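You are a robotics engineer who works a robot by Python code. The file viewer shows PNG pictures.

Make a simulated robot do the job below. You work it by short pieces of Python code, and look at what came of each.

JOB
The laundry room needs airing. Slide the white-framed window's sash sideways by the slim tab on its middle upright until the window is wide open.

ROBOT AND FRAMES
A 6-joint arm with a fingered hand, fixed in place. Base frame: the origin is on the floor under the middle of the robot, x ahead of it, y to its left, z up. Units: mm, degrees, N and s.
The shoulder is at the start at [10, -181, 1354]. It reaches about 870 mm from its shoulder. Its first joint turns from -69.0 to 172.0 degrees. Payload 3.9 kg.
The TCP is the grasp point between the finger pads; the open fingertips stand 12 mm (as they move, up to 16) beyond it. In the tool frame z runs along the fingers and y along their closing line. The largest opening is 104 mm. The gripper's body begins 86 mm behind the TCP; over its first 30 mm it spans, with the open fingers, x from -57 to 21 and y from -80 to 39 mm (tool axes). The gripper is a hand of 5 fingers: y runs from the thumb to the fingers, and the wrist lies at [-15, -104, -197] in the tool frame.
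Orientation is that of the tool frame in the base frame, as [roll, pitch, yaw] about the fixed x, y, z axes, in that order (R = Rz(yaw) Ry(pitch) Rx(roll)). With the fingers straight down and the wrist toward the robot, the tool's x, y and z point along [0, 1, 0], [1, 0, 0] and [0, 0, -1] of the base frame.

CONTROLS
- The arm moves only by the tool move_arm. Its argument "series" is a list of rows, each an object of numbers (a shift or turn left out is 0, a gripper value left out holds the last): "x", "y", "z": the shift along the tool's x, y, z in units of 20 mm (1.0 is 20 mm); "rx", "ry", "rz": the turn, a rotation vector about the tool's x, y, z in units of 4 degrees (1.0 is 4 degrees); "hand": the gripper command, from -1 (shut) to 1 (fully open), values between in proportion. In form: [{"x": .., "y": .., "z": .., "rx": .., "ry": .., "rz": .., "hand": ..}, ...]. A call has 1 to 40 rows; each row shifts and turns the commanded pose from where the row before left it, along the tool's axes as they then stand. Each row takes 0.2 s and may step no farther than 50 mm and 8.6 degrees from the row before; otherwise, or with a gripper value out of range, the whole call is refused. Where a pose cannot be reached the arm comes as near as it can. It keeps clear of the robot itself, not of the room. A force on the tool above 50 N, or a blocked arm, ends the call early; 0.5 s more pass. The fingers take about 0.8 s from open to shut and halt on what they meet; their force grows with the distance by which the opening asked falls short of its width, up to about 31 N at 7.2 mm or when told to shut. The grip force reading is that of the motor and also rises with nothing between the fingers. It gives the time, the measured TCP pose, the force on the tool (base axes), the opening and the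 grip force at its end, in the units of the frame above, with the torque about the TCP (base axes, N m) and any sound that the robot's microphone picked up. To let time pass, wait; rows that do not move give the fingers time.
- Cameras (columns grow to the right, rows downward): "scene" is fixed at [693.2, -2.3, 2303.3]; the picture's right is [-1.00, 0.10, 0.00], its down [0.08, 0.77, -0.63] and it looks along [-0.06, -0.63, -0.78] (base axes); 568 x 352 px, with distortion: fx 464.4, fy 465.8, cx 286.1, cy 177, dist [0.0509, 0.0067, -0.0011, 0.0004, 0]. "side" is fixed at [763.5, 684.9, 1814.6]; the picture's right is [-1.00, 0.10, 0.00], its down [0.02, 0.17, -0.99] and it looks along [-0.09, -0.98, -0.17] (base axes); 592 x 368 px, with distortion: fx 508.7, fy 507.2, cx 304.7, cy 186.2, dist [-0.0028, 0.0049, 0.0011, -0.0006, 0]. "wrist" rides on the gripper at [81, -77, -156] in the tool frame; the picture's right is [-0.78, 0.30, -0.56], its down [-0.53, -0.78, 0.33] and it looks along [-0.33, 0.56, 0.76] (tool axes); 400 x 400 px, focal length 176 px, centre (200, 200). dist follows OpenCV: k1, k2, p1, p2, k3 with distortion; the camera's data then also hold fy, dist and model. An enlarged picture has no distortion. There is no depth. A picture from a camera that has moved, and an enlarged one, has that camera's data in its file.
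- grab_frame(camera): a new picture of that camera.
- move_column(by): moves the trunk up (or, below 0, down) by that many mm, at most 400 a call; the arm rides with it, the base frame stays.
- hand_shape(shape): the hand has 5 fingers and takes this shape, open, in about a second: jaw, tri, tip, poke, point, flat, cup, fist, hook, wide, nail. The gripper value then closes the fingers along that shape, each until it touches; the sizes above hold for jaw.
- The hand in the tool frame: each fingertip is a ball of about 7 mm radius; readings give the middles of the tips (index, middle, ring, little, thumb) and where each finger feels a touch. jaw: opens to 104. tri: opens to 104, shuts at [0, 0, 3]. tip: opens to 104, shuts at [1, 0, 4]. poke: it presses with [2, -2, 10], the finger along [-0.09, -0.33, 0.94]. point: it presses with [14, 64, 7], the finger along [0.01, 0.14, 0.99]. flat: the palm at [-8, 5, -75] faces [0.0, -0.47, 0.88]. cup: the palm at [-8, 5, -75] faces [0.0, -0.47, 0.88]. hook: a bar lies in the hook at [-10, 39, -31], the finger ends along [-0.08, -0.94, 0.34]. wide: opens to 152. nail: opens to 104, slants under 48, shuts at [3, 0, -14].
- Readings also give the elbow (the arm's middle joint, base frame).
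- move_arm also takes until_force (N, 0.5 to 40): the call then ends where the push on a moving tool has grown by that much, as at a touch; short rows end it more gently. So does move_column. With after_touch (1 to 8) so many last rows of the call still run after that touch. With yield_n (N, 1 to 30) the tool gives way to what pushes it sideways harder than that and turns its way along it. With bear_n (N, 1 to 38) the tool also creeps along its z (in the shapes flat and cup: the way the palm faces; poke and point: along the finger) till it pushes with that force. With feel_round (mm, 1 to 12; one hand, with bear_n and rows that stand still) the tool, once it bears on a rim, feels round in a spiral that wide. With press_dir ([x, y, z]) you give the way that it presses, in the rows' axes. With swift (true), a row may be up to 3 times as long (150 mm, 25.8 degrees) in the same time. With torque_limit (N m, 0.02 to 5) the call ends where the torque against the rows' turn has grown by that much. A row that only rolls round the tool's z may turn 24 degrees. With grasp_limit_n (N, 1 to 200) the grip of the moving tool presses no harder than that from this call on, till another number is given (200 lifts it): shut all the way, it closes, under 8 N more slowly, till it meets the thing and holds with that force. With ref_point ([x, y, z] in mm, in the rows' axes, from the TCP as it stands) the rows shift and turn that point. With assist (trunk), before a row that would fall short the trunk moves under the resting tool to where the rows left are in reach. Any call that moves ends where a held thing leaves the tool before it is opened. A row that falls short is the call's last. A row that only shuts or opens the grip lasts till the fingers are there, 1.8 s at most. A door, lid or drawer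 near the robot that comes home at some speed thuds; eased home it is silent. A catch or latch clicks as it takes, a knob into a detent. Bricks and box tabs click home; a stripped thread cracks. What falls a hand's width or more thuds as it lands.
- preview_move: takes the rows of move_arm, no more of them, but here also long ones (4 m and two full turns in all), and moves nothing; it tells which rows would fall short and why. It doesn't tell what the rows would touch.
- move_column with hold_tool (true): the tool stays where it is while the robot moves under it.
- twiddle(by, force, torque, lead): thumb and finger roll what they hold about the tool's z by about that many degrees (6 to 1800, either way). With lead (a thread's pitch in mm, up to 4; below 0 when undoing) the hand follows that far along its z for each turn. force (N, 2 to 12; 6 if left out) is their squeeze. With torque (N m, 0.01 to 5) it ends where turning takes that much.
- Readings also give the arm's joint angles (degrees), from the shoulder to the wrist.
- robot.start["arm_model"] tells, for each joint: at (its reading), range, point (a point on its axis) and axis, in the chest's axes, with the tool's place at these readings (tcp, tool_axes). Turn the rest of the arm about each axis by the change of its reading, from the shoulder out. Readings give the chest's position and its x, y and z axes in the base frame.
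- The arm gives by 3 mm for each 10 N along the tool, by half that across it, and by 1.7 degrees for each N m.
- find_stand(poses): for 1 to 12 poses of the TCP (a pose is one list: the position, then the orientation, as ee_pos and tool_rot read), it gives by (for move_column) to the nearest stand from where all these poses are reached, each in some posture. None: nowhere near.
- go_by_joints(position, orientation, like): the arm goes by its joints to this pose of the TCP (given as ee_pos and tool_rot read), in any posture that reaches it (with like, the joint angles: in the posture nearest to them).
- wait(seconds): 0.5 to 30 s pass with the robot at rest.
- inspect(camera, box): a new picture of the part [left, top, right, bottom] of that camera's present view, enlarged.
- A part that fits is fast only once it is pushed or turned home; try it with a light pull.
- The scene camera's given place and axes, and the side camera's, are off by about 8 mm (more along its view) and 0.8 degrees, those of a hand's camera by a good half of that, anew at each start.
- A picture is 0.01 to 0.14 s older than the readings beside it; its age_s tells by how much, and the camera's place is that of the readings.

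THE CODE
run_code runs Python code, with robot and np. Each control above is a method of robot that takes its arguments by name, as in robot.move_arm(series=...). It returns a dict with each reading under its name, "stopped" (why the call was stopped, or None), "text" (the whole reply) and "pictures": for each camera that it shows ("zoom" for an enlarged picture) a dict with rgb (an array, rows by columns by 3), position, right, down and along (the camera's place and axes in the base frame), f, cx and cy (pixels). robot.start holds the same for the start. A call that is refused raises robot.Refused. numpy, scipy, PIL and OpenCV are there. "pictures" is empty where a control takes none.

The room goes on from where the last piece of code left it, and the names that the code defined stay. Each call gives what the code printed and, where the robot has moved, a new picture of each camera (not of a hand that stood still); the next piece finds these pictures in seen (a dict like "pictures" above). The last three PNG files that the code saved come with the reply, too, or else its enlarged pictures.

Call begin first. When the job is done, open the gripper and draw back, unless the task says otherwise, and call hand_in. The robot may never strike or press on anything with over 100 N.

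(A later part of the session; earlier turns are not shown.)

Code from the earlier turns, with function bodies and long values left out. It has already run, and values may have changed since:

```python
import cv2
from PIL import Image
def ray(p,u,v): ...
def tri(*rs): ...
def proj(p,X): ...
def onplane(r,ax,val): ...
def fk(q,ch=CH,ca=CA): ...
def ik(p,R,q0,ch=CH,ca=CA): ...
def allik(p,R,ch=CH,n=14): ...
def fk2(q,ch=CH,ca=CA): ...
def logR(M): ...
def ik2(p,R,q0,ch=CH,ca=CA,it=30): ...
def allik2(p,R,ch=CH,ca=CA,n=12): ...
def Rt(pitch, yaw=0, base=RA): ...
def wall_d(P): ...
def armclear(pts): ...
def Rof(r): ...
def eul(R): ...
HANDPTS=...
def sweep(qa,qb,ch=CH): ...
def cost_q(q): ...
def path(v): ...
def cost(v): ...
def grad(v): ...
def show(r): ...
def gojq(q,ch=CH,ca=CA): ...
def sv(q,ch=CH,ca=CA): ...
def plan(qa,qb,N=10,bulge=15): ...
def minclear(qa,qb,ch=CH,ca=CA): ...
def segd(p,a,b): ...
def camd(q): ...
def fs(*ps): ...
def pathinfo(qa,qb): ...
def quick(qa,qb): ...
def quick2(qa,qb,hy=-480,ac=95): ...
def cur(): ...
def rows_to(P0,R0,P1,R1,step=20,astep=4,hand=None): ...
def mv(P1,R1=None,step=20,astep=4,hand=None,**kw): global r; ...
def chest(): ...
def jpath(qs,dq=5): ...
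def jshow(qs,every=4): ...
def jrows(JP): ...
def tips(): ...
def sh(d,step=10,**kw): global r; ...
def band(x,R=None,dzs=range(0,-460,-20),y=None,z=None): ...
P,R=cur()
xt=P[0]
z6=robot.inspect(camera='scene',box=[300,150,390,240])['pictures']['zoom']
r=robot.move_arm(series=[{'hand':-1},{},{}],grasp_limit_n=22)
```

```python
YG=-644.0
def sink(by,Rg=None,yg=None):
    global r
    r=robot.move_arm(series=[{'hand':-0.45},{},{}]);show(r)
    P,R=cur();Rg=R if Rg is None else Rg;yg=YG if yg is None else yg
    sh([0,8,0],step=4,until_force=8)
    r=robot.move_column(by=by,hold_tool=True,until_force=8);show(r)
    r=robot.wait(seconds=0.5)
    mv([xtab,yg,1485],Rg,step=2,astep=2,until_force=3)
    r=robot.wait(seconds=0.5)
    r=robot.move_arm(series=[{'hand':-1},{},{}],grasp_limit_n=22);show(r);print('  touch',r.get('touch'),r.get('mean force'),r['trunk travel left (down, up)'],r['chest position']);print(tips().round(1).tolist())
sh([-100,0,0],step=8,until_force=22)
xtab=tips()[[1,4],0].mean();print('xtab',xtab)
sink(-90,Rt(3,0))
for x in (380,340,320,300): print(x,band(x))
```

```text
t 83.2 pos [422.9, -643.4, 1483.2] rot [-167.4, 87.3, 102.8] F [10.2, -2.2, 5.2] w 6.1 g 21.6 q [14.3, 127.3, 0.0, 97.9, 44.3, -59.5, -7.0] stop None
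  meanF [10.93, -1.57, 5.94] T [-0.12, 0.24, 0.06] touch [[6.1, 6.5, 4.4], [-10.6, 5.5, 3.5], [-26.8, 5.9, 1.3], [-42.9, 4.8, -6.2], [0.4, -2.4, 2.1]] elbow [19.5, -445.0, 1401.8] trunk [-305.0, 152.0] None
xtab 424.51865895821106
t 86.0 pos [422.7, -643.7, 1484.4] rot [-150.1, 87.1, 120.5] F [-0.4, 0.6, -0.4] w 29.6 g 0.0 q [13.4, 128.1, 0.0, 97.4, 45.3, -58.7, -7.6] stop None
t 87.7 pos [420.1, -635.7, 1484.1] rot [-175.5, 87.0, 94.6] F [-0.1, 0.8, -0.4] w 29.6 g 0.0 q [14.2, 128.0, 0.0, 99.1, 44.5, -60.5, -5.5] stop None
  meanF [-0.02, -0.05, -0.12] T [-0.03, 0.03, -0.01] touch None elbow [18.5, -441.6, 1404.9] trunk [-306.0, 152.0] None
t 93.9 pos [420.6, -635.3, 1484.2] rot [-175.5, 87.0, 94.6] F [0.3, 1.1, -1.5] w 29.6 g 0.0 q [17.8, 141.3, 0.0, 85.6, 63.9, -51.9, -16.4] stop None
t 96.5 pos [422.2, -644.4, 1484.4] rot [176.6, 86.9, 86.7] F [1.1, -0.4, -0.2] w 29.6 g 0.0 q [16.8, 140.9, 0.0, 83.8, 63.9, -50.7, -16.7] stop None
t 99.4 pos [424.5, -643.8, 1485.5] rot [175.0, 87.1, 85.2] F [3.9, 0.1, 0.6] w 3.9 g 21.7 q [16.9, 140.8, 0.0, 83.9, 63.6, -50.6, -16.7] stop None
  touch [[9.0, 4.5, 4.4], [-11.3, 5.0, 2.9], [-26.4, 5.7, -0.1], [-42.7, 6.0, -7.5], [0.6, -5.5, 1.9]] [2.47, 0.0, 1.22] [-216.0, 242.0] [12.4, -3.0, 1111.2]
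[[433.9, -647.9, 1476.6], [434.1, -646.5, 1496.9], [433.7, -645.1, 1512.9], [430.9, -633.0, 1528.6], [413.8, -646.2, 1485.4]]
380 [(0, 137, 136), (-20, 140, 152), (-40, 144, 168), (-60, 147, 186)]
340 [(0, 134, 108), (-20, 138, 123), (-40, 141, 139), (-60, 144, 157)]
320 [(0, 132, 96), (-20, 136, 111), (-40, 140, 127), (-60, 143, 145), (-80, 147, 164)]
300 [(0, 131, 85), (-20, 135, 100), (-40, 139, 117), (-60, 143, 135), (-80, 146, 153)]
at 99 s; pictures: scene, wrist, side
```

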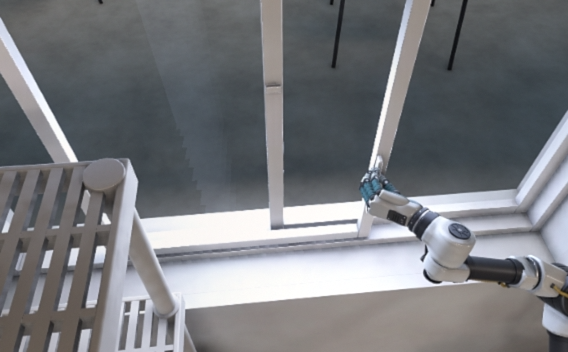

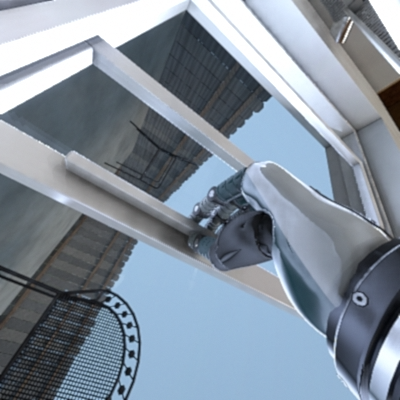

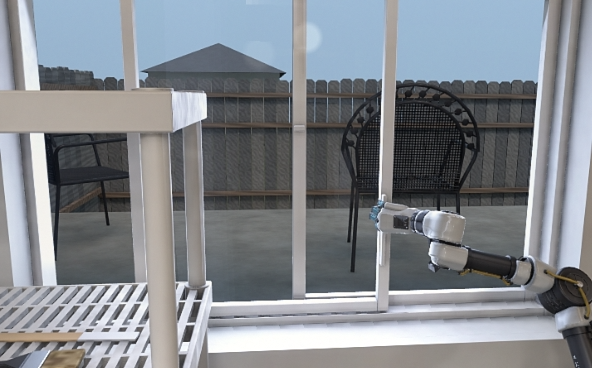

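```python
sh([-80,0,0],step=8,until_force=22)
xtab=tips()[[1,4],0].mean();print('xtab',xtab)
sink(-55,Rt(3,0))
for x in (300,260,220,180,140): print(x,band(x))
for x in (300,220,140,60,-30): print(x,'yaw-25',band(x,Rt(3,-25),range(40,-200,-10)))
```

```text
t 103.4 pos [346.5, -644.4, 1483.8] rot [-174.8, 87.4, 95.7] F [11.2, -1.2, 4.3] w 4.0 g 22.2 q [33.4, 133.6, 0.0, 94.7, 60.8, -59.6, -25.0] stop None
  meanF [10.81, -0.66, 4.3] T [-0.2, 0.16, 0.1] touch [[5.7, 5.1, 5.5], [-11.1, 6.0, 3.1], [-26.3, 6.2, 1.0], [-43.3, 6.5, -7.1], [-0.6, -3.6, 1.4]] elbow [-21.3, -421.1, 1326.2] trunk [-216.0, 242.0] None
xtab 347.3461171772749
t 106.2 pos [346.9, -643.9, 1484.0] rot [-159.7, 87.5, 111.4] F [0.9, 0.4, 0.1] w 30.4 g 0.0 q [32.7, 134.0, 0.0, 94.4, 61.4, -58.9, -25.5] stop None
t 107.2 pos [343.6, -636.0, 1484.4] rot [175.5, 86.8, 85.5] F [-0.7, -0.1, 0.3] w 30.4 g 0.1 q [33.1, 134.8, 0.0, 95.4, 61.6, -60.4, -23.2] stop None
  meanF [0.12, -0.1, 0.26] T [-0.02, 0.0, 0.02] touch None elbow [-21.1, -419.5, 1329.0] trunk [-217.0, 240.0] None
t 111.2 pos [343.9, -635.7, 1484.8] rot [175.5, 86.8, 85.5] F [-0.3, -0.8, -0.3] w 30.4 g 0.1 q [33.1, 144.4, 0.0, 83.1, 76.0, -54.7, -32.0] stop None
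t 113.2 pos [348.8, -644.2, 1486.5] rot [178.5, 87.2, 88.5] F [0.1, 0.1, -0.2] w 30.4 g 0.0 q [31.7, 143.9, 0.0, 81.3, 75.7, -53.5, -32.8] stop None
t 115.7 pos [350.5, -644.3, 1485.6] rot [-179.5, 87.4, 90.6] F [5.1, -2.0, 4.1] w 3.7 g 21.6 q [31.7, 144.0, 0.0, 81.2, 75.9, -53.4, -33.2] stop None
  touch [[10.1, 3.4, 4.0], [-9.5, 2.8, 3.3], [-28.0, 3.4, -0.3], [-42.6, 2.8, -7.8], [1.2, -7.6, 2.7]] [1.59, -0.09, 0.98] [-162.0, 295.0] [32.6, -4.1, 1053.0]
[[357.7, -648.0, 1475.0], [358.6, -648.1, 1496.2], [358.4, -645.0, 1513.0], [357.3, -633.6, 1527.9], [338.3, -647.3, 1484.0]]
300 [(0, 142, 134), (-20, 145, 152)]
260 [(0, 140, 119), (-20, 144, 137)]
220 [(0, 140, 110), (-20, 143, 126), (-40, 147, 142)]
180 [(0, 140, 102), (-20, 143, 116), (-40, 147, 130)]
140 [(0, 140, 96), (-20, 144, 109)]
300 yaw-25 [(40, 141, 161), (30, 143, 168), (20, 144, 176), (10, 146, 184), (0, 147, 192)]
220 yaw-25 [(40, 136, 109), (30, 138, 117), (20, 139, 124), (10, 141, 133), (0, 143, 141), (-10, 144, 149), (-20, 146, 158)]
140 yaw-25 [(40, 132, 80), (30, 134, 88), (20, 136, 96), (10, 138, 105), (0, 140, 113), (-10, 142, 121), (-20, 144, 129), (-30, 145, 137), (-40, 147, 145)]
60 yaw-25 [(40, 131, 73), (30, 134, 80), (20, 136, 87), (10, 138, 94), (0, 140, 100), (-10, 142, 105), (-20, 143, 111), (-30, 145, 117), (-40, 146, 123)]
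-30 yaw-25 [(40, 135, 76), (30, 137, 83), (20, 139, 88), (10, 141, 92), (0, 142, 95), (-10, 144, 97), (-20, 145, 98), (-30, 147, 98)]
at 116 s; pictures: scene, wrist, side
```

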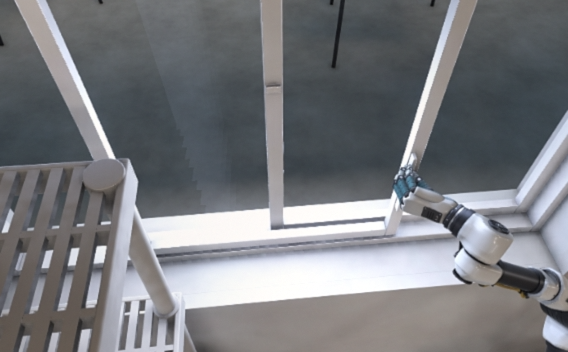

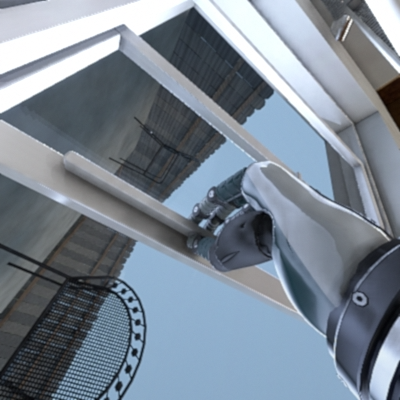

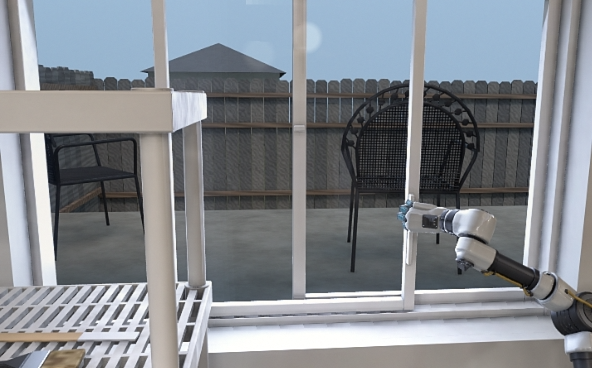

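```python
sh([-100,0,0],step=8,until_force=22)
xtab=tips()[[1,4],0].mean();print('xtab',xtab)
r=robot.move_arm(series=[{'hand':-0.3},{},{}]);show(r)
ch,ca=chest();qc=np.array(r['joint angles']);OFF=np.array(r['ee_pos'])-fk2(qc,ch,ca)[0]
print(r['chest position'],r['chest axes'])
# look for a posture in this branch whose camera sees the wall right of the window
CAMP=np.array([81,-77,-156.]);CAMA=np.array([-0.33,0.56,0.76])
tg=np.array([-220,-440,1250.]);rng=np.random.default_rng(5);L=[]
for k in range(25000):
    q=np.array([rng.uniform(15,55),rng.uniform(141,146),0,rng.uniform(50,100),rng.uniform(0,160),rng.uniform(-110,-40),rng.uniform(-170,170)])
    P,R,pts,_=fk2(q,ch,ca);c=P+R@CAMP;v=tg-c;ang=np.degrees(np.arccos(v@(R@CAMA)/np.linalg.norm(v)))
    if ang<75:
        H=P+HANDPTS@R.T
        if min(wall_d(h) for h in H)>70 and armclear(pts)>105 and sv(q,ch,ca)>35 and H[:,1].max()<-230: L.append((ang,q,P))
L.sort(key=lambda x:x[0])
for a_,q,P in L[:10]: print(round(a_),q.round(0),P.round(0),camd(q))
```

```text
t 120.3 pos [255.2, -643.2, 1484.7] rot [-171.3, 87.4, 99.2] F [10.9, -0.5, 4.7] w 3.0 g 22.1 q [48.4, 140.2, 0.0, 89.0, 76.4, -61.4, -42.5] stop None
  meanF [11.31, -1.5, 4.59] T [-0.09, 0.19, 0.11] touch [[5.8, 5.1, 4.9], [-10.3, 4.8, 4.3], [-27.9, 4.6, 0.5], [-43.7, 4.2, -7.2], [1.4, -5.7, 2.0]] elbow [-53.6, -390.9, 1268.5] trunk [-162.0, 295.0] None
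xtab 254.6615297157482
t 123.2 pos [253.9, -645.1, 1484.1] rot [-162.3, 87.3, 108.4] F [0.0, 0.3, 0.4] w 36.5 g 0.1 q [47.5, 140.5, 0.0, 88.4, 77.3, -60.9, -43.2] stop None
[30.5, -4.1, 1054.7] [[0.9748, 0.0008, -0.2232], [0.0, 1.0, 0.0037], [0.2232, -0.0036, 0.9748]]
code39:12: RuntimeWarning: invalid value encountered in arccos
  P,R,pts,_=fk2(q,ch,ca);c=P+R@CAMP;v=tg-c;ang=np.degrees(np.arccos(v@(R@CAMA)/np.linalg.norm(v)))
51 [  28.  145.    0.   66.    1. -108.   87.] [  80. -535. 1621.] (298, 121)
54 [  41.  143.    0.   87.    4. -110.   82.] [  78. -525. 1584.] (293, 116)
54 [  22.  145.    0.   78.    9. -108.  107.] [ 216. -547. 1588.] (302, 136)
55 [  22.  145.    0.   84.   20. -109.  113.] [ 249. -560. 1552.] (301, 140)
56 [  29.  144.    0.   65.    2. -104.   61.] [  67. -557. 1605.] (283, 97)
56 [  40.  146.    0.   83.    9. -109.  136.] [  71. -516. 1627.] (294, 154)
56 [  40.  144.    0.   92.   21. -108.  114.] [ 135. -552. 1569.] (301, 141)
57 [  33.  144.    0.   75.    5. -109.  153.] [  87. -531. 1635.] (283, 161)
57 [  33.  143.    0.   81.    3. -107.   61.] [ 112. -540. 1581.] (280, 97)
58 [  49.  145.    0.   97.   18. -106.   86.] [  74. -525. 1570.] (298, 119)
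at 123 s; pictures: scene, wrist, side
```

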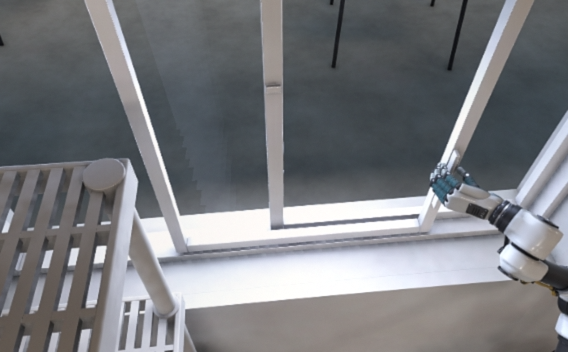

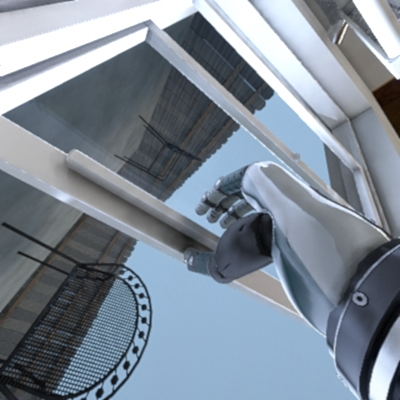

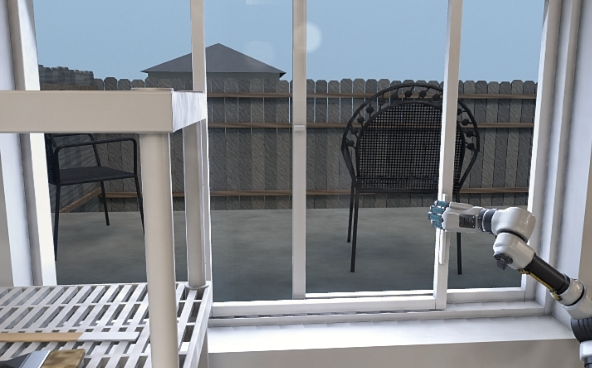

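```python
sh([0,45,0],step=10,until_force=8)
ch,ca=chest();qc=np.array(r['joint angles']);OFF=np.array(r['ee_pos'])-fk2(qc,ch,ca)[0];QBACK=qc.copy();PBACK=cur()
qlook=np.array([24,145,0,76,5,-106,95.])
best=None;rng=np.random.default_rng(6)
for k in range(300):
    qm=(qc+qlook)/2+rng.normal(0,1,7)*[8,0,0,10,20,15,20];qm[1]=145
    JP=jpath([qc,qm,qlook],10);sc=[]
    for q in JP[1:]:
        P,R,pts,_=fk2(q,ch,ca);H=P+OFF+HANDPTS@R.T
        sc.append(min(min(wall_d(h) for h in H[[0,1,2,3]])*1.5+20,armclear(pts),sv(q,ch,ca)*2,camd(q)[1]+10 if q[6]<-15 and q[5]<-72 else 999))
    s_=np.mean(np.minimum(sc,100))+min(sc)
    if best is None or s_>best[0]: best=(s_,qm)
JP=jpath([qc,best[1],qlook],7);jshow(JP,2)
rows=jrows(JP);print(len(rows),robot.preview_move(series=rows[:40])['text'])
```

```text
t 126.1 pos [247.3, -600.4, 1483.4] rot [176.8, 86.9, 86.5] F [-0.1, 0.2, -0.6] w 36.5 g 0.2 q [49.9, 144.6, 0.0, 95.4, 78.1, -63.9, -36.3] stop None
  meanF [0.13, -0.12, 0.17] T [0.01, 0.0, 0.02] touch None elbow [-69.6, -373.2, 1280.6] trunk [-164.0, 294.0] None
0 [ 50. 145.   0.  95.  78. -64. -36.] [ 248. -594. 1488.] arm 132 hand 41 xmax 318 sv 68 (189, 72)
2 [ 47. 145.   0.  98.  70. -61. -24.] [ 278. -579. 1497.] arm 134 hand 55 xmax 347 sv 70 (206, 68)
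4 [ 44. 145.   0. 100.  62. -58. -11.] [ 311. -560. 1502.] arm 138 hand 74 xmax 379 sv 71 (223, 62)
6 [ 41. 145.   0. 102.  54. -55.   2.] [ 348. -536. 1503.] arm 143 hand 93 xmax 414 sv 73 (240, 60)
8 [ 38. 145.   0. 105.  45. -53.  15.] [ 386. -508. 1498.] arm 148 hand 115 xmax 451 sv 75 (257, 63)
10 [ 35. 145.   0. 107.  37. -50.  28.] [ 426. -476. 1486.] arm 155 hand 141 xmax 487 sv 77 (271, 69)
12 [ 32. 145.   0. 105.  30. -55.  41.] [ 423. -483. 1500.] arm 162 hand 137 xmax 478 sv 83 (284, 79)
14 [ 30. 145.   0.  97.  24. -68.  54.] [ 371. -522. 1542.] arm 168 hand 109 xmax 406 sv 91 (296, 91)
16 [ 28. 145.   0.  90.  17. -80.  68.] [ 310. -544. 1574.] arm 174 hand 90 xmax 394 sv 94 (304, 103)
18 [ 26. 145.   0.  83.  11. -93.  81.] [ 247. -549. 1596.] arm 180 hand 79 xmax 377 sv 93 (306, 116)
20 [  24.  145.    0.   76.    5. -106.   95.] [ 186. -537. 1605.] arm 187 hand 79 xmax 346 sv 89 (302, 127)
29 every row is in reach
fingertips at the last pose, as now bent (base frame): [[175.0, -540.0, 1626.0], [163.0, -537.0, 1615.0], [152.0, -529.0, 1604.0], [144.0, -514.0, 1597.0], [200.0, -554.0, 1581.0]]
at 126 s; pictures: scene, wrist, side
```

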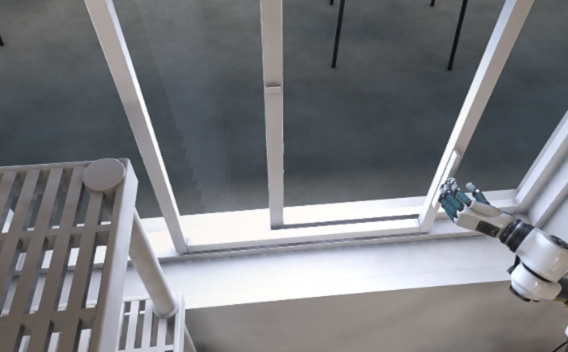

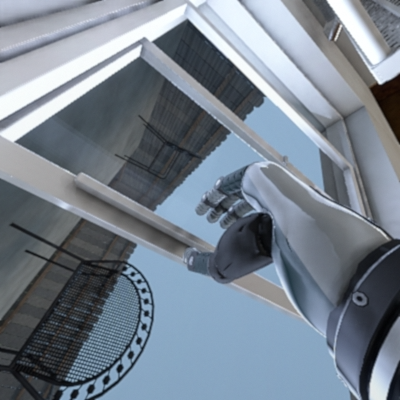

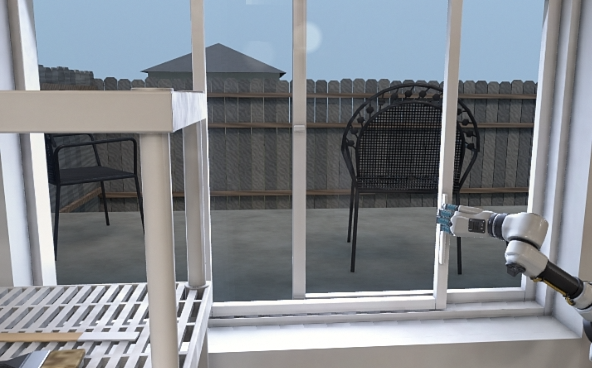

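```python
r=robot.move_arm(series=rows);show(r)
W3=robot.grab_frame(camera='wrist')['pictures']['wrist']
img=cv2.resize(W3['rgb'],None,fx=2,fy=2,interpolation=cv2.INTER_CUBIC)
for X in ([-86,-505,1182],[-86,-505,1400],[-86,-645,1182],[-86,-645,1600],[-200,-505,1400],[-200,-430,1300],[-130,-370,1260]):
    u=proj(W3,X);print(X,u);cv2.circle(img,(int(u[0]*2),int(u[1]*2)),4,(255,0,0),1)
Image.fromarray(img).save('look.png')
```

```text
t 133.1 pos [185.0, -543.2, 1601.3] rot [83.0, -37.1, -17.1] F [0.1, -0.3, -1.3] w 36.5 g 0.0 q [24.5, 144.8, 0.0, 76.5, 4.4, -105.8, 94.9] stop None
[-86, -505, 1182] [397.9 483.7]
[-86, -505, 1400] [324.5 321.9]
[-86, -645, 1182] [300.6 458.5]
[-86, -645, 1600] [226.2 241. ]
[-200, -505, 1400] [322.8 300.2]
[-200, -430, 1300] [387.8 347.5]
[-130, -370, 1260] [471.2 405.1]
at 133 s; pictures: scene, wrist, side, look.png
```

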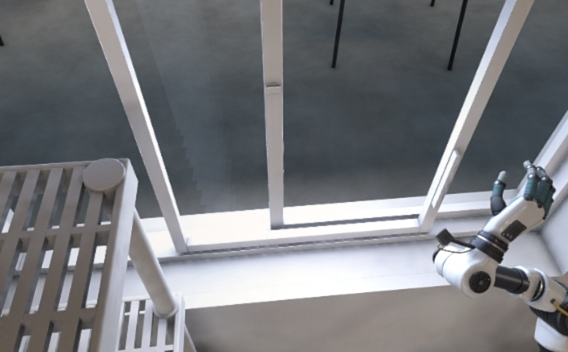

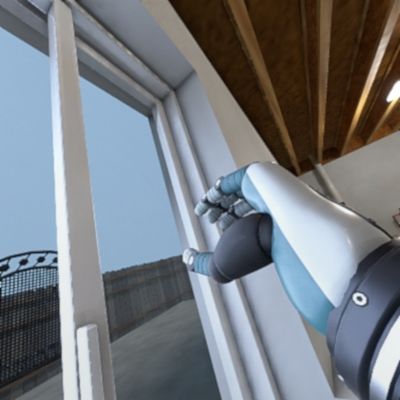

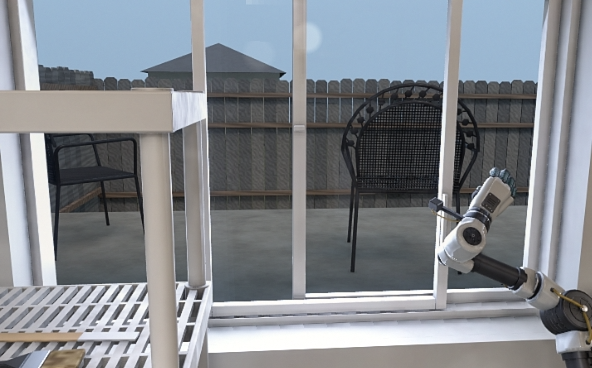

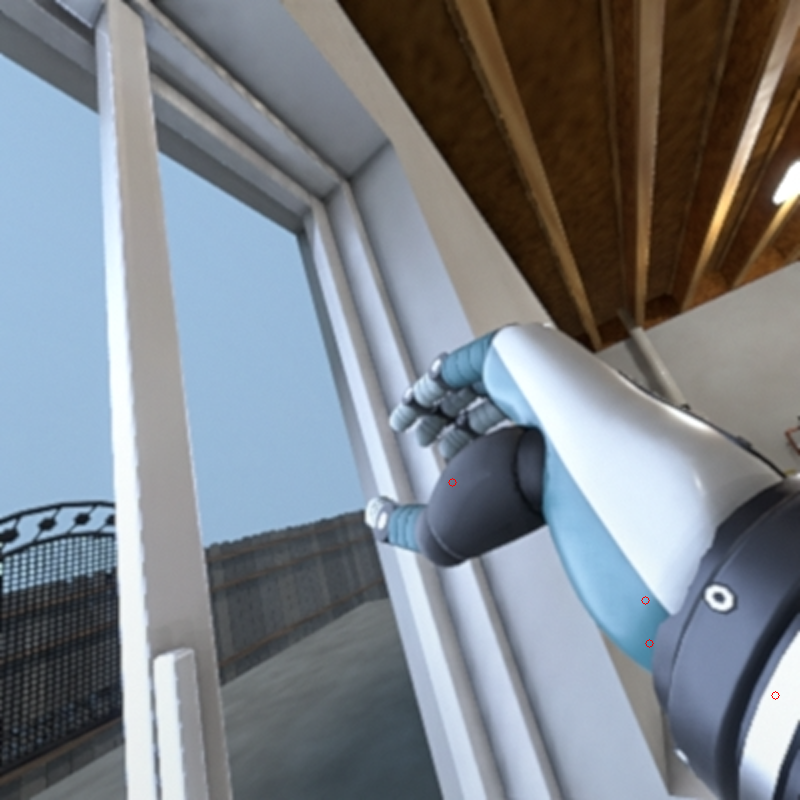

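```python
ch,ca=chest();qc=np.array(r['joint angles']);OFF=np.array(r['ee_pos'])-fk2(qc,ch,ca)[0]
P,R=cur();CR=R.T@W3['right'];CD=R.T@W3['down'];CAL=R.T@W3['along'];CP=R.T@(W3['position']-P)
def camof(q):
    P,R,_,_=fk2(q,ch,ca);P=P+OFF
    return dict(position=P+R@CP,right=R@CR,down=R@CD,along=R@CAL,f=176.3,cx=200,cy=200)
for j5 in (-10,5,20):
  for j7 in (20,40,60,130,150,168):
    q=qc.copy();q[6]=j7;q[4]=j5;c=camof(q);P,R,pts,_=fk2(q,ch,ca);H=P+OFF+HANDPTS@R.T
    print(j5,j7,[proj(c,X).round().tolist() for X in ([-200,-505,1400],[-200,-430,1300],[-200,-505,1250])],'ymin',H[:,1].min().round(),camd(q))
```

```text
-10 20 [[71.0, 411.0], [51.0, 555.0], [-51.0, 610.0]] ymin -490.0 (230, 65)
-10 40 [[156.0, 407.0], [179.0, 514.0], [119.0, 562.0]] ymin -498.0 (258, 79)
-10 60 [[225.0, 385.0], [272.0, 463.0], [235.0, 507.0]] ymin -520.0 (280, 96)
-10 130 [[374.0, 228.0], [465.0, 227.0], [462.0, 270.0]] ymin -522.0 (299, 151)
-10 150 [[390.0, 164.0], [495.0, 132.0], [501.0, 177.0]] ymin -500.0 (287, 160)
-10 168 [[392.0, 97.0], [509.0, 23.0], [526.0, 74.0]] ymin -494.0 (270, 164)
5 20 [[106.0, 399.0], [73.0, 538.0], [-2.0, 543.0]] ymin -555.0 (230, 65)
5 40 [[181.0, 390.0], [192.0, 498.0], [136.0, 513.0]] ymin -550.0 (258, 79)
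5 60 [[243.0, 366.0], [280.0, 449.0], [236.0, 469.0]] ymin -554.0 (280, 96)
5 130 [[372.0, 206.0], [462.0, 216.0], [440.0, 253.0]] ymin -566.0 (299, 151)
5 150 [[382.0, 141.0], [488.0, 120.0], [471.0, 167.0]] ymin -549.0 (287, 160)
5 168 [[378.0, 76.0], [499.0, 12.0], [488.0, 73.0]] ymin -552.0 (270, 164)
20 20 [[135.0, 399.0], [92.0, 531.0], [36.0, 500.0]] ymin -612.0 (230, 65)
20 40 [[206.0, 384.0], [205.0, 490.0], [154.0, 478.0]] ymin -608.0 (258, 79)
20 60 [[263.0, 355.0], [289.0, 440.0], [242.0, 440.0]] ymin -604.0 (280, 96)
20 130 [[378.0, 184.0], [464.0, 204.0], [425.0, 237.0]] ymin -601.0 (299, 151)
20 150 [[384.0, 116.0], [489.0, 106.0], [451.0, 155.0]] ymin -593.0 (287, 160)
20 168 [[372.0, 47.0], [497.0, -5.0], [461.0, 66.0]] ymin -602.0 (270, 164)
at 133 s; pictures: none, as the robot has not moved
```

```python
print('jamb inner front edge',[onplane(ray(W3,*uv),1,-652) for uv in ((159,100),(251,398))],'reveal back',[onplane(ray(W3,*uv),1,-648) for uv in ((174,92),(278,398))])
print('tab top',onplane(ray(W3,86,327),1,-638))
JPb=JP[::-1][:-2]
rows=jrows(JPb);r=robot.move_arm(series=rows);show(r)
r=robot.wait(seconds=0.5)
ch,ca=chest();qc=np.array(r['joint angles']);OFF=np.array(r['ee_pos'])-fk2(qc,ch,ca)[0]
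BODY=np.array([[x,y,z] for x in (-57,21) for y,z in ((-80,-86),(-80,-116),(-55,-35))]+[[81+dx,-77+dy,-156+dz] for dx in (-15,15) for dy in (-18,18) for dz in (-18,18)],float)
for yaw in (-15,-20,-25,-30,-35):
  for pit in (0,8):
    for dz in (0,-15):
      o=[]
      for x in (254,150,50,-30):
        p=np.array([x,-642,1485.]);R=Rt(pit,yaw)
        q,e,pts,_=ik2(p-OFF,R,QBACK,ch+[0,0,dz],ca)
        o.append((round(e),round(q[1]),round(armclear(pts+OFF*.7)),round(min(wall_d(b) for b in p+BODY@R.T if True)),camd(q)[1]))
      print(yaw,pit,dz,o,q.round(0))
```

```text
jamb inner front edge [array([  20., -652., 2029.]), array([   8.8, -652. , 1333.9])] reveal back [array([ -83. , -648. , 2146.7]), array([ -83.8, -648. , 1273.8])]
tab top [ 259.7 -638.  1549.1]
t 139.6 pos [279.1, -586.8, 1496.0] rot [100.0, 82.7, 9.6] F [0.2, 0.0, -0.1] w 36.5 g 0.0 q [46.5, 144.7, 0.0, 97.1, 69.7, -60.5, -23.5] stop None
-15 0 0 [(0, 141, 126, 51, 66), (0, 138, 97, 51, 64), (0, 139, 88, 51, 63), (0, 143, 81, 1, 67)] [ 75. 143.   0.  90.  73. -80. -64.]
-15 0 -15 [(0, 143, 138, 51, 68), (0, 141, 108, 51, 66), (0, 142, 97, 51, 66), (0, 145, 81, 1, 71)] [ 72. 145.   0.  86.  75. -78. -65.]
-15 8 0 [(0, 146, 150, 43, 66), (0, 143, 117, 43, 63), (0, 144, 101, 43, 61), (3, 147, 75, -1, 64)] [ 69. 147.   0.  82.  80. -82. -62.]
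-15 8 -15 [(11, 147, 160, 43, 68), (0, 146, 129, 43, 65), (0, 147, 107, 43, 64), (25, 147, 62, -1, 67)] [ 66. 147.   0.  77.  83. -80. -63.]
-20 0 0 [(0, 142, 136, 55, 64), (0, 138, 99, 55, 61), (0, 139, 87, 55, 59), (0, 142, 88, 10, 62)] [ 74. 142.   0.  92.  66. -82. -60.]
-20 0 -15 [(0, 144, 148, 55, 65), (0, 141, 111, 55, 63), (0, 141, 96, 55, 62), (0, 144, 88, 10, 66)] [ 71. 144.   0.  88.  69. -80. -61.]
-20 8 0 [(0, 146, 159, 47, 64), (0, 143, 122, 47, 61), (0, 144, 104, 47, 58), (0, 146, 84, 7, 59)] [ 68. 146.   0.  84.  74. -84. -58.]
-20 8 -15 [(17, 147, 167, 47, 65), (0, 146, 133, 47, 62), (0, 146, 112, 47, 60), (14, 147, 77, 7, 62)] [ 65. 147.   0.  79.  77. -82. -59.]
-25 0 0 [(0, 143, 147, 58, 62), (0, 138, 102, 58, 58), (0, 138, 88, 58, 55), (0, 140, 89, 20, 57)] [ 72. 140.   0.  93.  60. -85. -58.]
-25 0 -15 [(0, 145, 159, 58, 63), (0, 141, 114, 58, 60), (0, 141, 96, 58, 58), (0, 143, 94, 20, 61)] [ 69. 143.   0.  89.  63. -83. -58.]
-25 8 0 [(2, 147, 169, 50, 63), (0, 144, 125, 50, 59), (0, 143, 104, 50, 55), (0, 145, 93, 16, 55)] [ 67. 145.   0.  85.  69. -86. -54.]
-25 8 -15 [(24, 147, 176, 50, 64), (0, 146, 138, 50, 60), (0, 145, 113, 50, 57), (2, 147, 92, 16, 58)] [ 64. 147.   0.  81.  71. -84. -56.]
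-30 0 0 [(0, 144, 159, 61, 61), (0, 139, 106, 61, 56), (0, 137, 88, 61, 51), (0, 139, 85, 26, 53)] [ 70. 139.   0.  93.  55. -88. -55.]
-30 0 -15 [(0, 146, 171, 61, 62), (0, 141, 118, 61, 58), (0, 140, 98, 61, 54), (0, 142, 93, 26, 56)] [ 68. 142.   0.  89.  57. -86. -55.]
-30 8 0 [(9, 147, 179, 54, 61), (0, 144, 129, 54, 57), (0, 142, 105, 54, 52), (0, 144, 97, 22, 51)] [ 65. 144.   0.  86.  63. -89. -51.]
-30 8 -15 [(31, 147, 186, 54, 62), (0, 146, 141, 54, 58), (0, 145, 114, 54, 54), (0, 146, 100, 22, 54)] [ 62. 146.   0.  82.  66. -87. -52.]
-35 0 0 [(0, 145, 173, 63, 60), (0, 139, 112, 63, 54), (0, 137, 88, 63, 48), (0, 138, 80, 31, 49)] [ 69. 138.   0.  93.  49. -91. -53.]
-35 0 -15 [(0, 147, 184, 63, 60), (0, 142, 124, 63, 55), (0, 139, 98, 63, 51), (0, 140, 88, 31, 52)] [ 66. 140.   0.  89.  52. -88. -53.]
-35 8 0 [(16, 147, 190, 56, 60), (0, 144, 134, 56, 55), (0, 142, 107, 56, 49), (0, 143, 96, 26, 47)] [ 63. 143.   0.  86.  58. -91. -49.]
-35 8 -15 [(37, 147, 187, 56, 61), (0, 146, 147, 56, 56), (0, 144, 117, 56, 51), (0, 145, 102, 26, 50)] [ 60. 145.   0.  82.  61. -89. -50.]
at 140 s; pictures: scene, wrist, side
```

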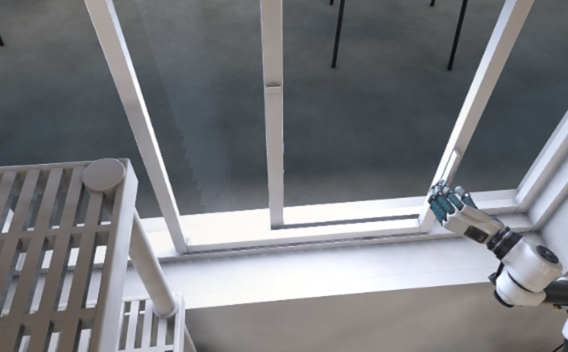

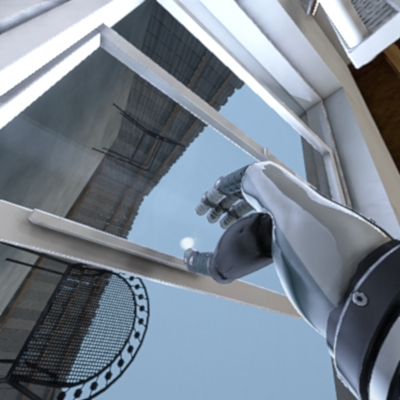

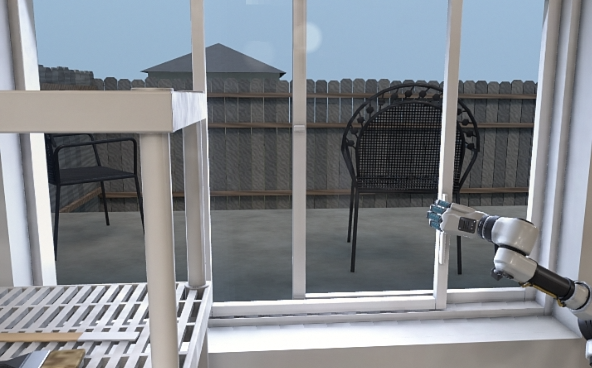

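```python
r=robot.move_arm(series=[{'hand':-0.4},{}]);
Rg=Rt(4,-12)
mv([262,-612,1485],Rg,step=10);r=robot.wait(seconds=0.5)
mv([xtab+1,-625,1485],Rg,step=4,until_force=3);r=robot.wait(seconds=0.5)
mv([xtab+1,-642,1485],Rg,step=2,until_force=3);print(r.get('touch'))
ok=not r['stopped']
r=robot.move_arm(series=[{'hand':-1},{},{}],grasp_limit_n=22);show(r);print(r.get('touch'),r.get('mean force'));print(tips().round(1).tolist())
for x in (200,160,130): print(x,band(x,dzs=(0,-10,-20)))
z6=robot.inspect(camera='scene',box=[405,140,495,230])['pictures']['zoom']
```

```text
t 142.6 pos [264.3, -610.3, 1481.4] rot [-180.0, 86.2, 78.2] F [-0.1, -0.4, 0.3] w 33.5 g 0.0 q [40.7, 146.2, 0.0, 91.8, 70.6, -70.0, -27.1] stop None
t 144.7 pos [254.6, -626.0, 1484.8] rot [-179.9, 85.6, 78.1] F [-0.1, 0.0, -0.1] w 33.5 g 0.1 q [41.1, 144.9, 0.0, 89.3, 70.8, -69.5, -29.9] stop None
t 147.4 pos [255.4, -642.2, 1485.0] rot [-178.6, 86.0, 79.4] F [-1.2, -0.6, -0.2] w 33.5 g 0.1 q [40.5, 143.1, 0.0, 87.5, 69.1, -68.5, -31.3] stop None
None
t 150.0 pos [257.0, -641.9, 1484.2] rot [-173.7, 85.9, 84.6] F [1.7, 0.3, 0.1] w 3.5 g 22.2 q [40.6, 143.1, 0.0, 87.4, 69.4, -68.4, -31.8] stop None
[[2.1, 3.6, 3.5], [-11.6, 2.8, 4.9], [-27.4, 1.7, 0.6], None, [-0.6, -7.7, 0.7]] [0.71, 0.19, 0.24]
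[[262.9, -646.4, 1482.1], [264.6, -648.0, 1495.1], [263.4, -645.1, 1511.5], [263.3, -634.1, 1526.9], [244.0, -641.9, 1484.2]]
200 [(0, 142, 120), (-10, 143, 129), (-20, 145, 137)]
160 [(0, 141, 112), (-10, 143, 120), (-20, 145, 127)]
130 [(0, 141, 108), (-10, 143, 114), (-20, 145, 121)]
at 150 s; pictures: scene, wrist, side, 138_zoom.png
```

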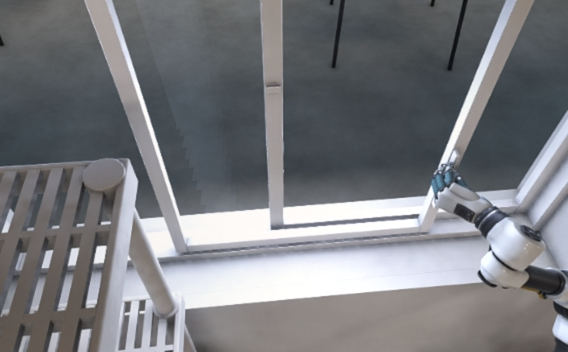

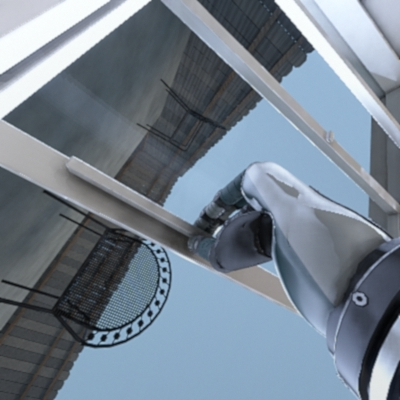

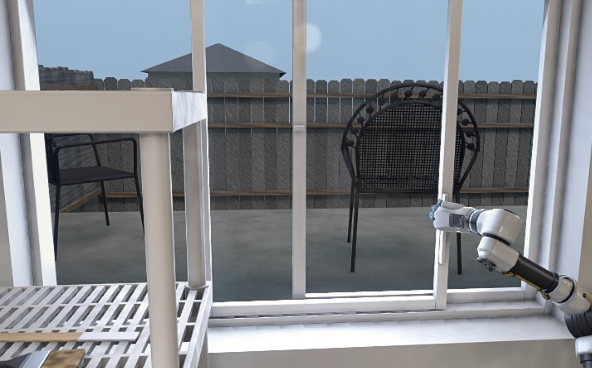

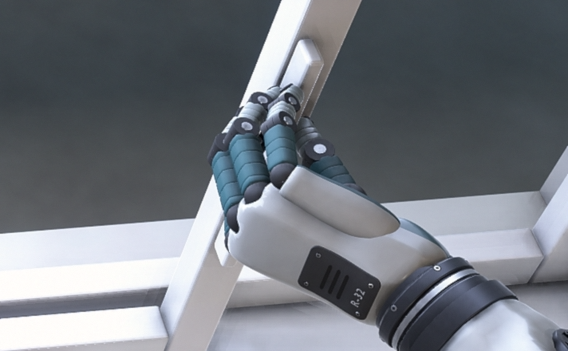

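```python
sh([-125,0,0],step=8,until_force=20)
xtab=tips()[[1,4],0].mean();print('xtab',xtab)
for x in (130,80,30,-30): print(x,band(x,Rt(4,-25),dzs=(0,-10,-20,-30)))
z7=robot.inspect(camera='side',box=[440,170,592,368])['pictures']['zoom']
```

```text
t 155.6 pos [134.2, -640.4, 1486.9] rot [-172.2, 86.3, 86.4] F [11.7, -2.6, 2.3] w 2.7 g 22.1 q [58.6, 141.2, 0.0, 92.0, 71.8, -75.1, -45.4] stop None
  meanF [11.4, -2.62, 2.03] T [-0.04, 0.13, 0.19] touch [[9.7, 4.1, 5.6], [-11.0, 4.1, 5.4], [-28.6, 3.8, 0.7], [-45.9, 1.5, -6.2], [0.9, -6.2, 0.6]] elbow [-95.9, -387.6, 1246.7] trunk [-164.0, 294.0] None
xtab 131.95822069263016
130 [(0, 141, 115), (-10, 143, 123), (-20, 145, 130), (-30, 146, 137)]
80 [(0, 141, 106), (-10, 143, 113), (-20, 144, 119), (-30, 146, 125)]
30 [(0, 141, 100), (-10, 143, 105), (-20, 145, 111), (-30, 146, 117)]
-30 [(0, 143, 97), (-10, 145, 99), (-20, 146, 99)]
at 156 s; pictures: scene, wrist, side, 141_zoom.png
```

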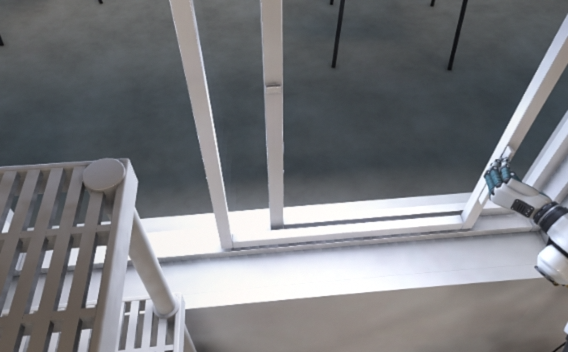

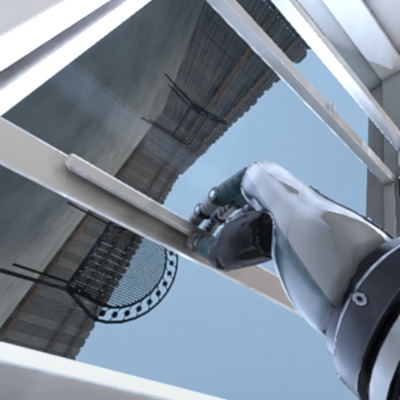

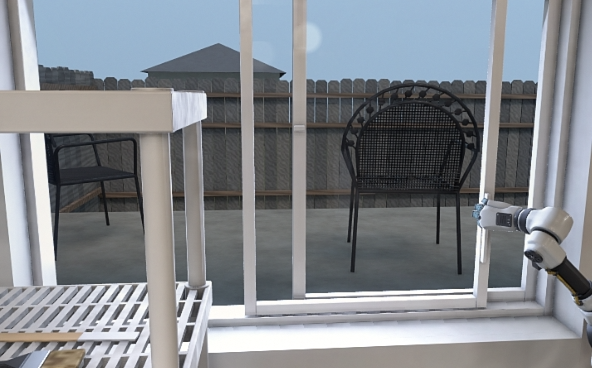

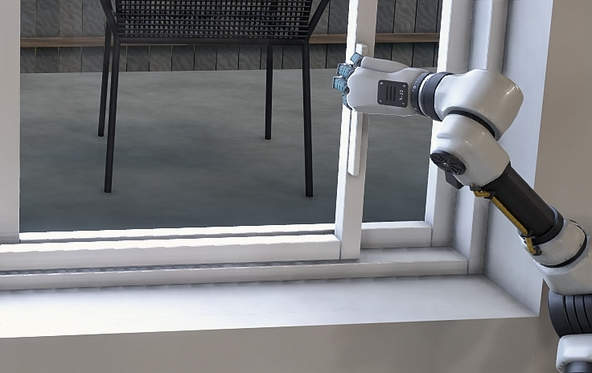

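```python
ch,ca=chest();qc=np.array(r['joint angles']);OFF=np.array(r['ee_pos'])-fk2(qc,ch,ca)[0]
def cyl(c,a,rad,l0,l1):
    u=np.cross(a,[0.3,0.2,1]);u/=np.linalg.norm(u);v=np.cross(a,u)
    return np.array([c+a*l+rad*(np.cos(t)*u+np.sin(t)*v) for l in np.linspace(l0,l1,4) for t in np.linspace(0,2*np.pi,24,endpoint=False)])
def housings(q,ch,ca):
    P,R,pts,ax=fk2(q,ch,ca);pts=pts+OFF*np.array([0,0,0,.3,.5,1,1])[:,None]
    return cyl(pts[5],ax[5],45,-100,48),cyl(pts[3],ax[3],60,-55,55),cyl(pts[4],ax[4],45,-60,206)
img=z7['rgb'].copy()
for Hs,col in zip(housings(qc,ch,ca),((255,0,0),(0,255,0),(0,0,255))):
    print(round(min(wall_d(h) for h in Hs)))
    for h in Hs:
        u=proj(z7,h);cv2.circle(img,(int(u[0]),int(u[1])),1,col,-1)
Image.fromarray(cv2.resize(img,None,fx=1.5,fy=1.5)).save('hs.png')
for yaw in (-20,-25,-30):
  for dz in (-10,-20):
    o=[]
    for x in (80,30,0,-30):
        q,e,pts,_=ik2(np.array([x,-641,1485.])-OFF,Rt(4,yaw),qc,ch+[0,0,dz],ca)
        o.append((x,round(q[1]),[round(min(wall_d(h) for h in Hs)) for Hs in housings(q,ch+[0,0,dz],ca)]))
    print(yaw,dz,o)
```

```text
107
32
48
-20 -10 [(80, 143, [92, 39, 55]), (30, 144, [52, 44, 59]), (0, 145, [33, 48, 61]), (-30, 146, [25, 54, 65])]
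-20 -20 [(80, 144, [92, 47, 62]), (30, 145, [52, 52, 67]), (0, 146, [33, 56, 67]), (-30, 147, [23, 61, 67])]
-25 -10 [(80, 142, [110, 37, 53]), (30, 143, [68, 40, 55]), (0, 144, [46, 43, 59]), (-30, 145, [32, 48, 60])]
-25 -20 [(80, 144, [109, 45, 61]), (30, 144, [68, 47, 62]), (0, 145, [46, 51, 64]), (-30, 146, [32, 56, 65])]
-30 -10 [(80, 142, [127, 35, 52]), (30, 142, [83, 36, 51]), (0, 143, [60, 38, 54]), (-30, 143, [41, 42, 56])]
-30 -20 [(80, 144, [127, 43, 60]), (30, 144, [83, 44, 59]), (0, 144, [60, 46, 61]), (-30, 145, [41, 50, 60])]
at 156 s; pictures: hs.png
```

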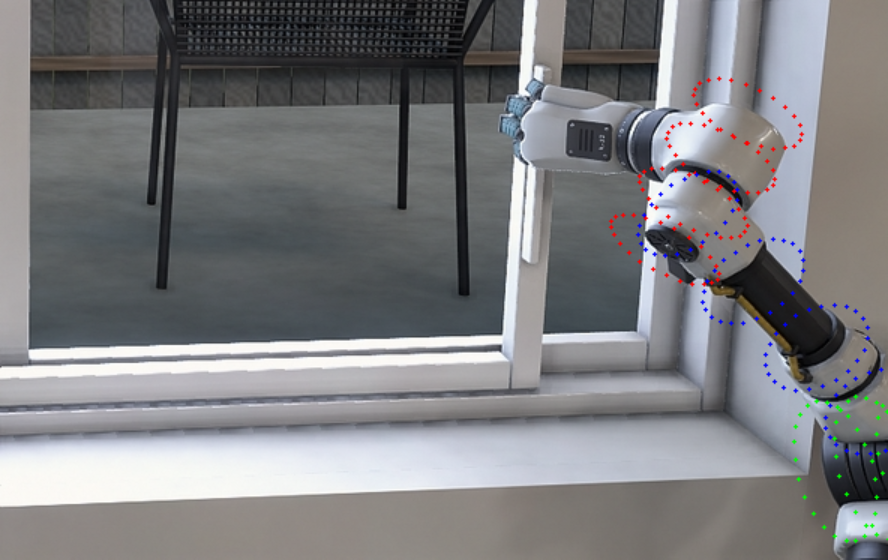

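```python
r=robot.move_arm(series=[{'hand':-0.45},{},{}]);show(r)
sh([0,10,0],step=4,until_force=8)
r=robot.move_column(by=-15,hold_tool=True,until_force=8);show(r)
Rg=Rt(4,-25)
r=robot.wait(seconds=0.5)
mv([xtab+2,-630,1485],Rg,step=3,astep=2,until_force=4);r=robot.wait(seconds=0.5)
mv([xtab+2,-641.5,1485],Rg,step=2,until_force=3);print(r.get('touch'));r=robot.wait(seconds=0.5)
r=robot.move_arm(series=[{'hand':-1},{},{}],grasp_limit_n=18);show(r);print(r.get('touch'),r.get('mean force'));print(tips().round(1).tolist())
P,R=cur();print(robot.preview_move(series=rows_to(P,R,P+[-165,0,0],R,10))['text'])
z6=robot.inspect(camera='scene',box=[460,135,550,225])['pictures']['zoom']
z5=robot.inspect(camera='wrist',box=[130,170,260,300])['pictures']['zoom']
```

```text
t 159.2 pos [135.8, -639.8, 1485.5] rot [-177.9, 86.2, 80.0] F [0.0, 0.6, -0.1] w 28.5 g 0.2 q [57.8, 140.8, 0.0, 92.3, 70.4, -75.5, -43.9] stop None
t 160.3 pos [128.5, -631.6, 1484.1] rot [-179.4, 86.2, 78.4] F [-1.0, 0.6, 0.4] w 28.5 g 0.0 q [59.0, 141.8, 0.0, 94.0, 71.2, -76.4, -43.4] stop None
  meanF [0.26, 0.11, 0.3] T [0.02, 0.01, -0.05] touch None elbow [-99.1, -387.4, 1250.0] trunk [-164.0, 294.0] None
t 162.1 pos [129.8, -632.1, 1485.4] rot [-179.2, 86.1, 78.7] F [0.2, -0.1, -0.2] w 28.5 g 0.0 q [57.8, 144.5, 0.0, 89.8, 74.6, -74.5, -45.3] stop None
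t 164.6 pos [134.6, -627.8, 1485.3] rot [-178.0, 85.6, 67.2] F [-0.3, -0.2, 0.0] w 28.5 g 0.0 q [51.3, 144.8, 0.0, 89.7, 64.9, -82.2, -36.2] stop None
t 166.8 pos [134.0, -643.3, 1484.3] rot [179.2, 86.2, 63.9] F [-0.8, 0.0, -0.4] w 28.5 g 0.1 q [50.9, 142.9, 0.0, 88.0, 62.6, -81.5, -37.3] stop None
None
t 168.9 pos [136.5, -642.9, 1484.1] rot [-175.9, 86.4, 69.2] F [2.0, 0.7, 0.9] w 7.2 g 18.1 q [51.1, 142.8, 0.0, 88.2, 62.8, -81.3, -37.8] stop None
[[5.7, 4.8, 5.9], [-14.7, 11.6, 12.1], [-28.5, 4.3, 3.2], None, [0.8, -8.3, -0.7]] [1.3, 0.04, 0.0]
[[143.1, -650.2, 1478.5], [146.1, -652.3, 1494.5], [144.2, -649.2, 1511.8], [147.9, -638.3, 1527.8], [124.2, -640.6, 1483.0]]
every row is in reach
fingertips at the last pose, as now bent (base frame): [[-25.0, -649.0, 1478.0], [-22.0, -652.0, 1494.0], [-24.0, -648.0, 1511.0], [-20.0, -637.0, 1527.0], [-44.0, -639.0, 1482.0]]
at 169 s; pictures: scene, wrist, side, 153_zoom.png, 154_zoom.png
```

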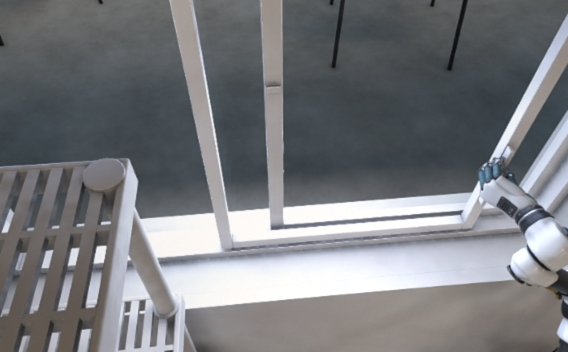

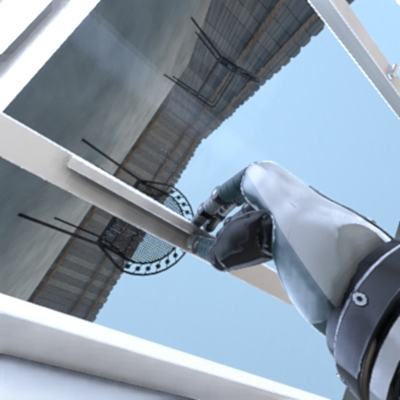

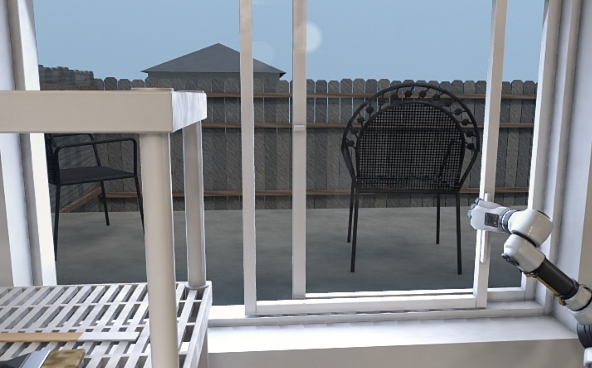

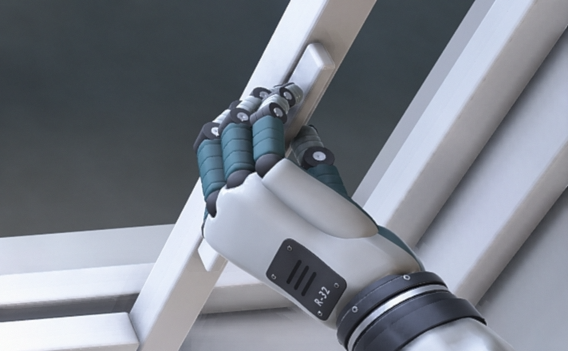

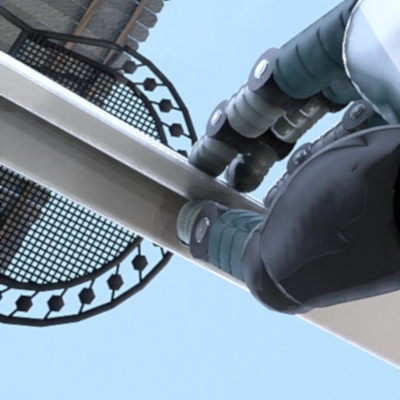

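```python
r=robot.move_arm(series=[{'hand':-0.6},{},{}]);show(r)
sh([0,3,0],step=3)
r=robot.move_arm(series=[{'hand':-1},{},{}],grasp_limit_n=12);show(r);print(r.get('touch'),r.get('mean force'));print(tips().round(1).tolist())
def touches():
    P,R=cur();return [None if t is None else (P+R@np.array(t)).round(1).tolist() for t in (r.get('touch') or [])]
print(touches())
```

```text
t 170.3 pos [133.3, -643.0, 1484.2] rot [179.5, 86.1, 64.2] F [0.8, 0.8, 0.3] w 20.9 g 0.1 q [50.9, 142.8, 0.0, 88.1, 62.5, -81.5, -37.3] stop None
t 171.0 pos [133.7, -640.1, 1484.0] rot [179.5, 86.1, 64.2] F [0.0, 0.2, -0.7] w 20.9 g 0.1 q [51.0, 143.2, 0.0, 88.5, 62.8, -81.7, -37.1] stop None
  meanF [0.13, 0.13, -0.02] T [0.01, -0.02, -0.04] touch None elbow [-61.4, -379.6, 1261.8] trunk [-149.0, 309.0] None
t 172.6 pos [133.6, -639.7, 1483.8] rot [-176.8, 86.2, 68.1] F [1.9, -0.5, 0.4] w 7.6 g 11.9 q [51.0, 143.2, 0.0, 88.4, 63.0, -81.6, -37.3] stop None
[[5.6, 5.3, 6.2], [-13.4, 7.4, 8.8], [-26.5, 5.6, 2.8], None, [0.9, -8.1, 1.6]] [1.29, -0.22, -0.08]
[[141.2, -647.3, 1477.7], [142.0, -648.7, 1494.4], [140.4, -645.8, 1510.2], [143.4, -633.6, 1527.0], [121.4, -636.8, 1484.0]]
[[135.9, -647.2, 1477.8], [136.2, -651.6, 1496.6], [136.8, -646.2, 1510.0], None, [125.6, -637.7, 1482.8]]
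at 173 s; pictures: scene, wrist, side
```

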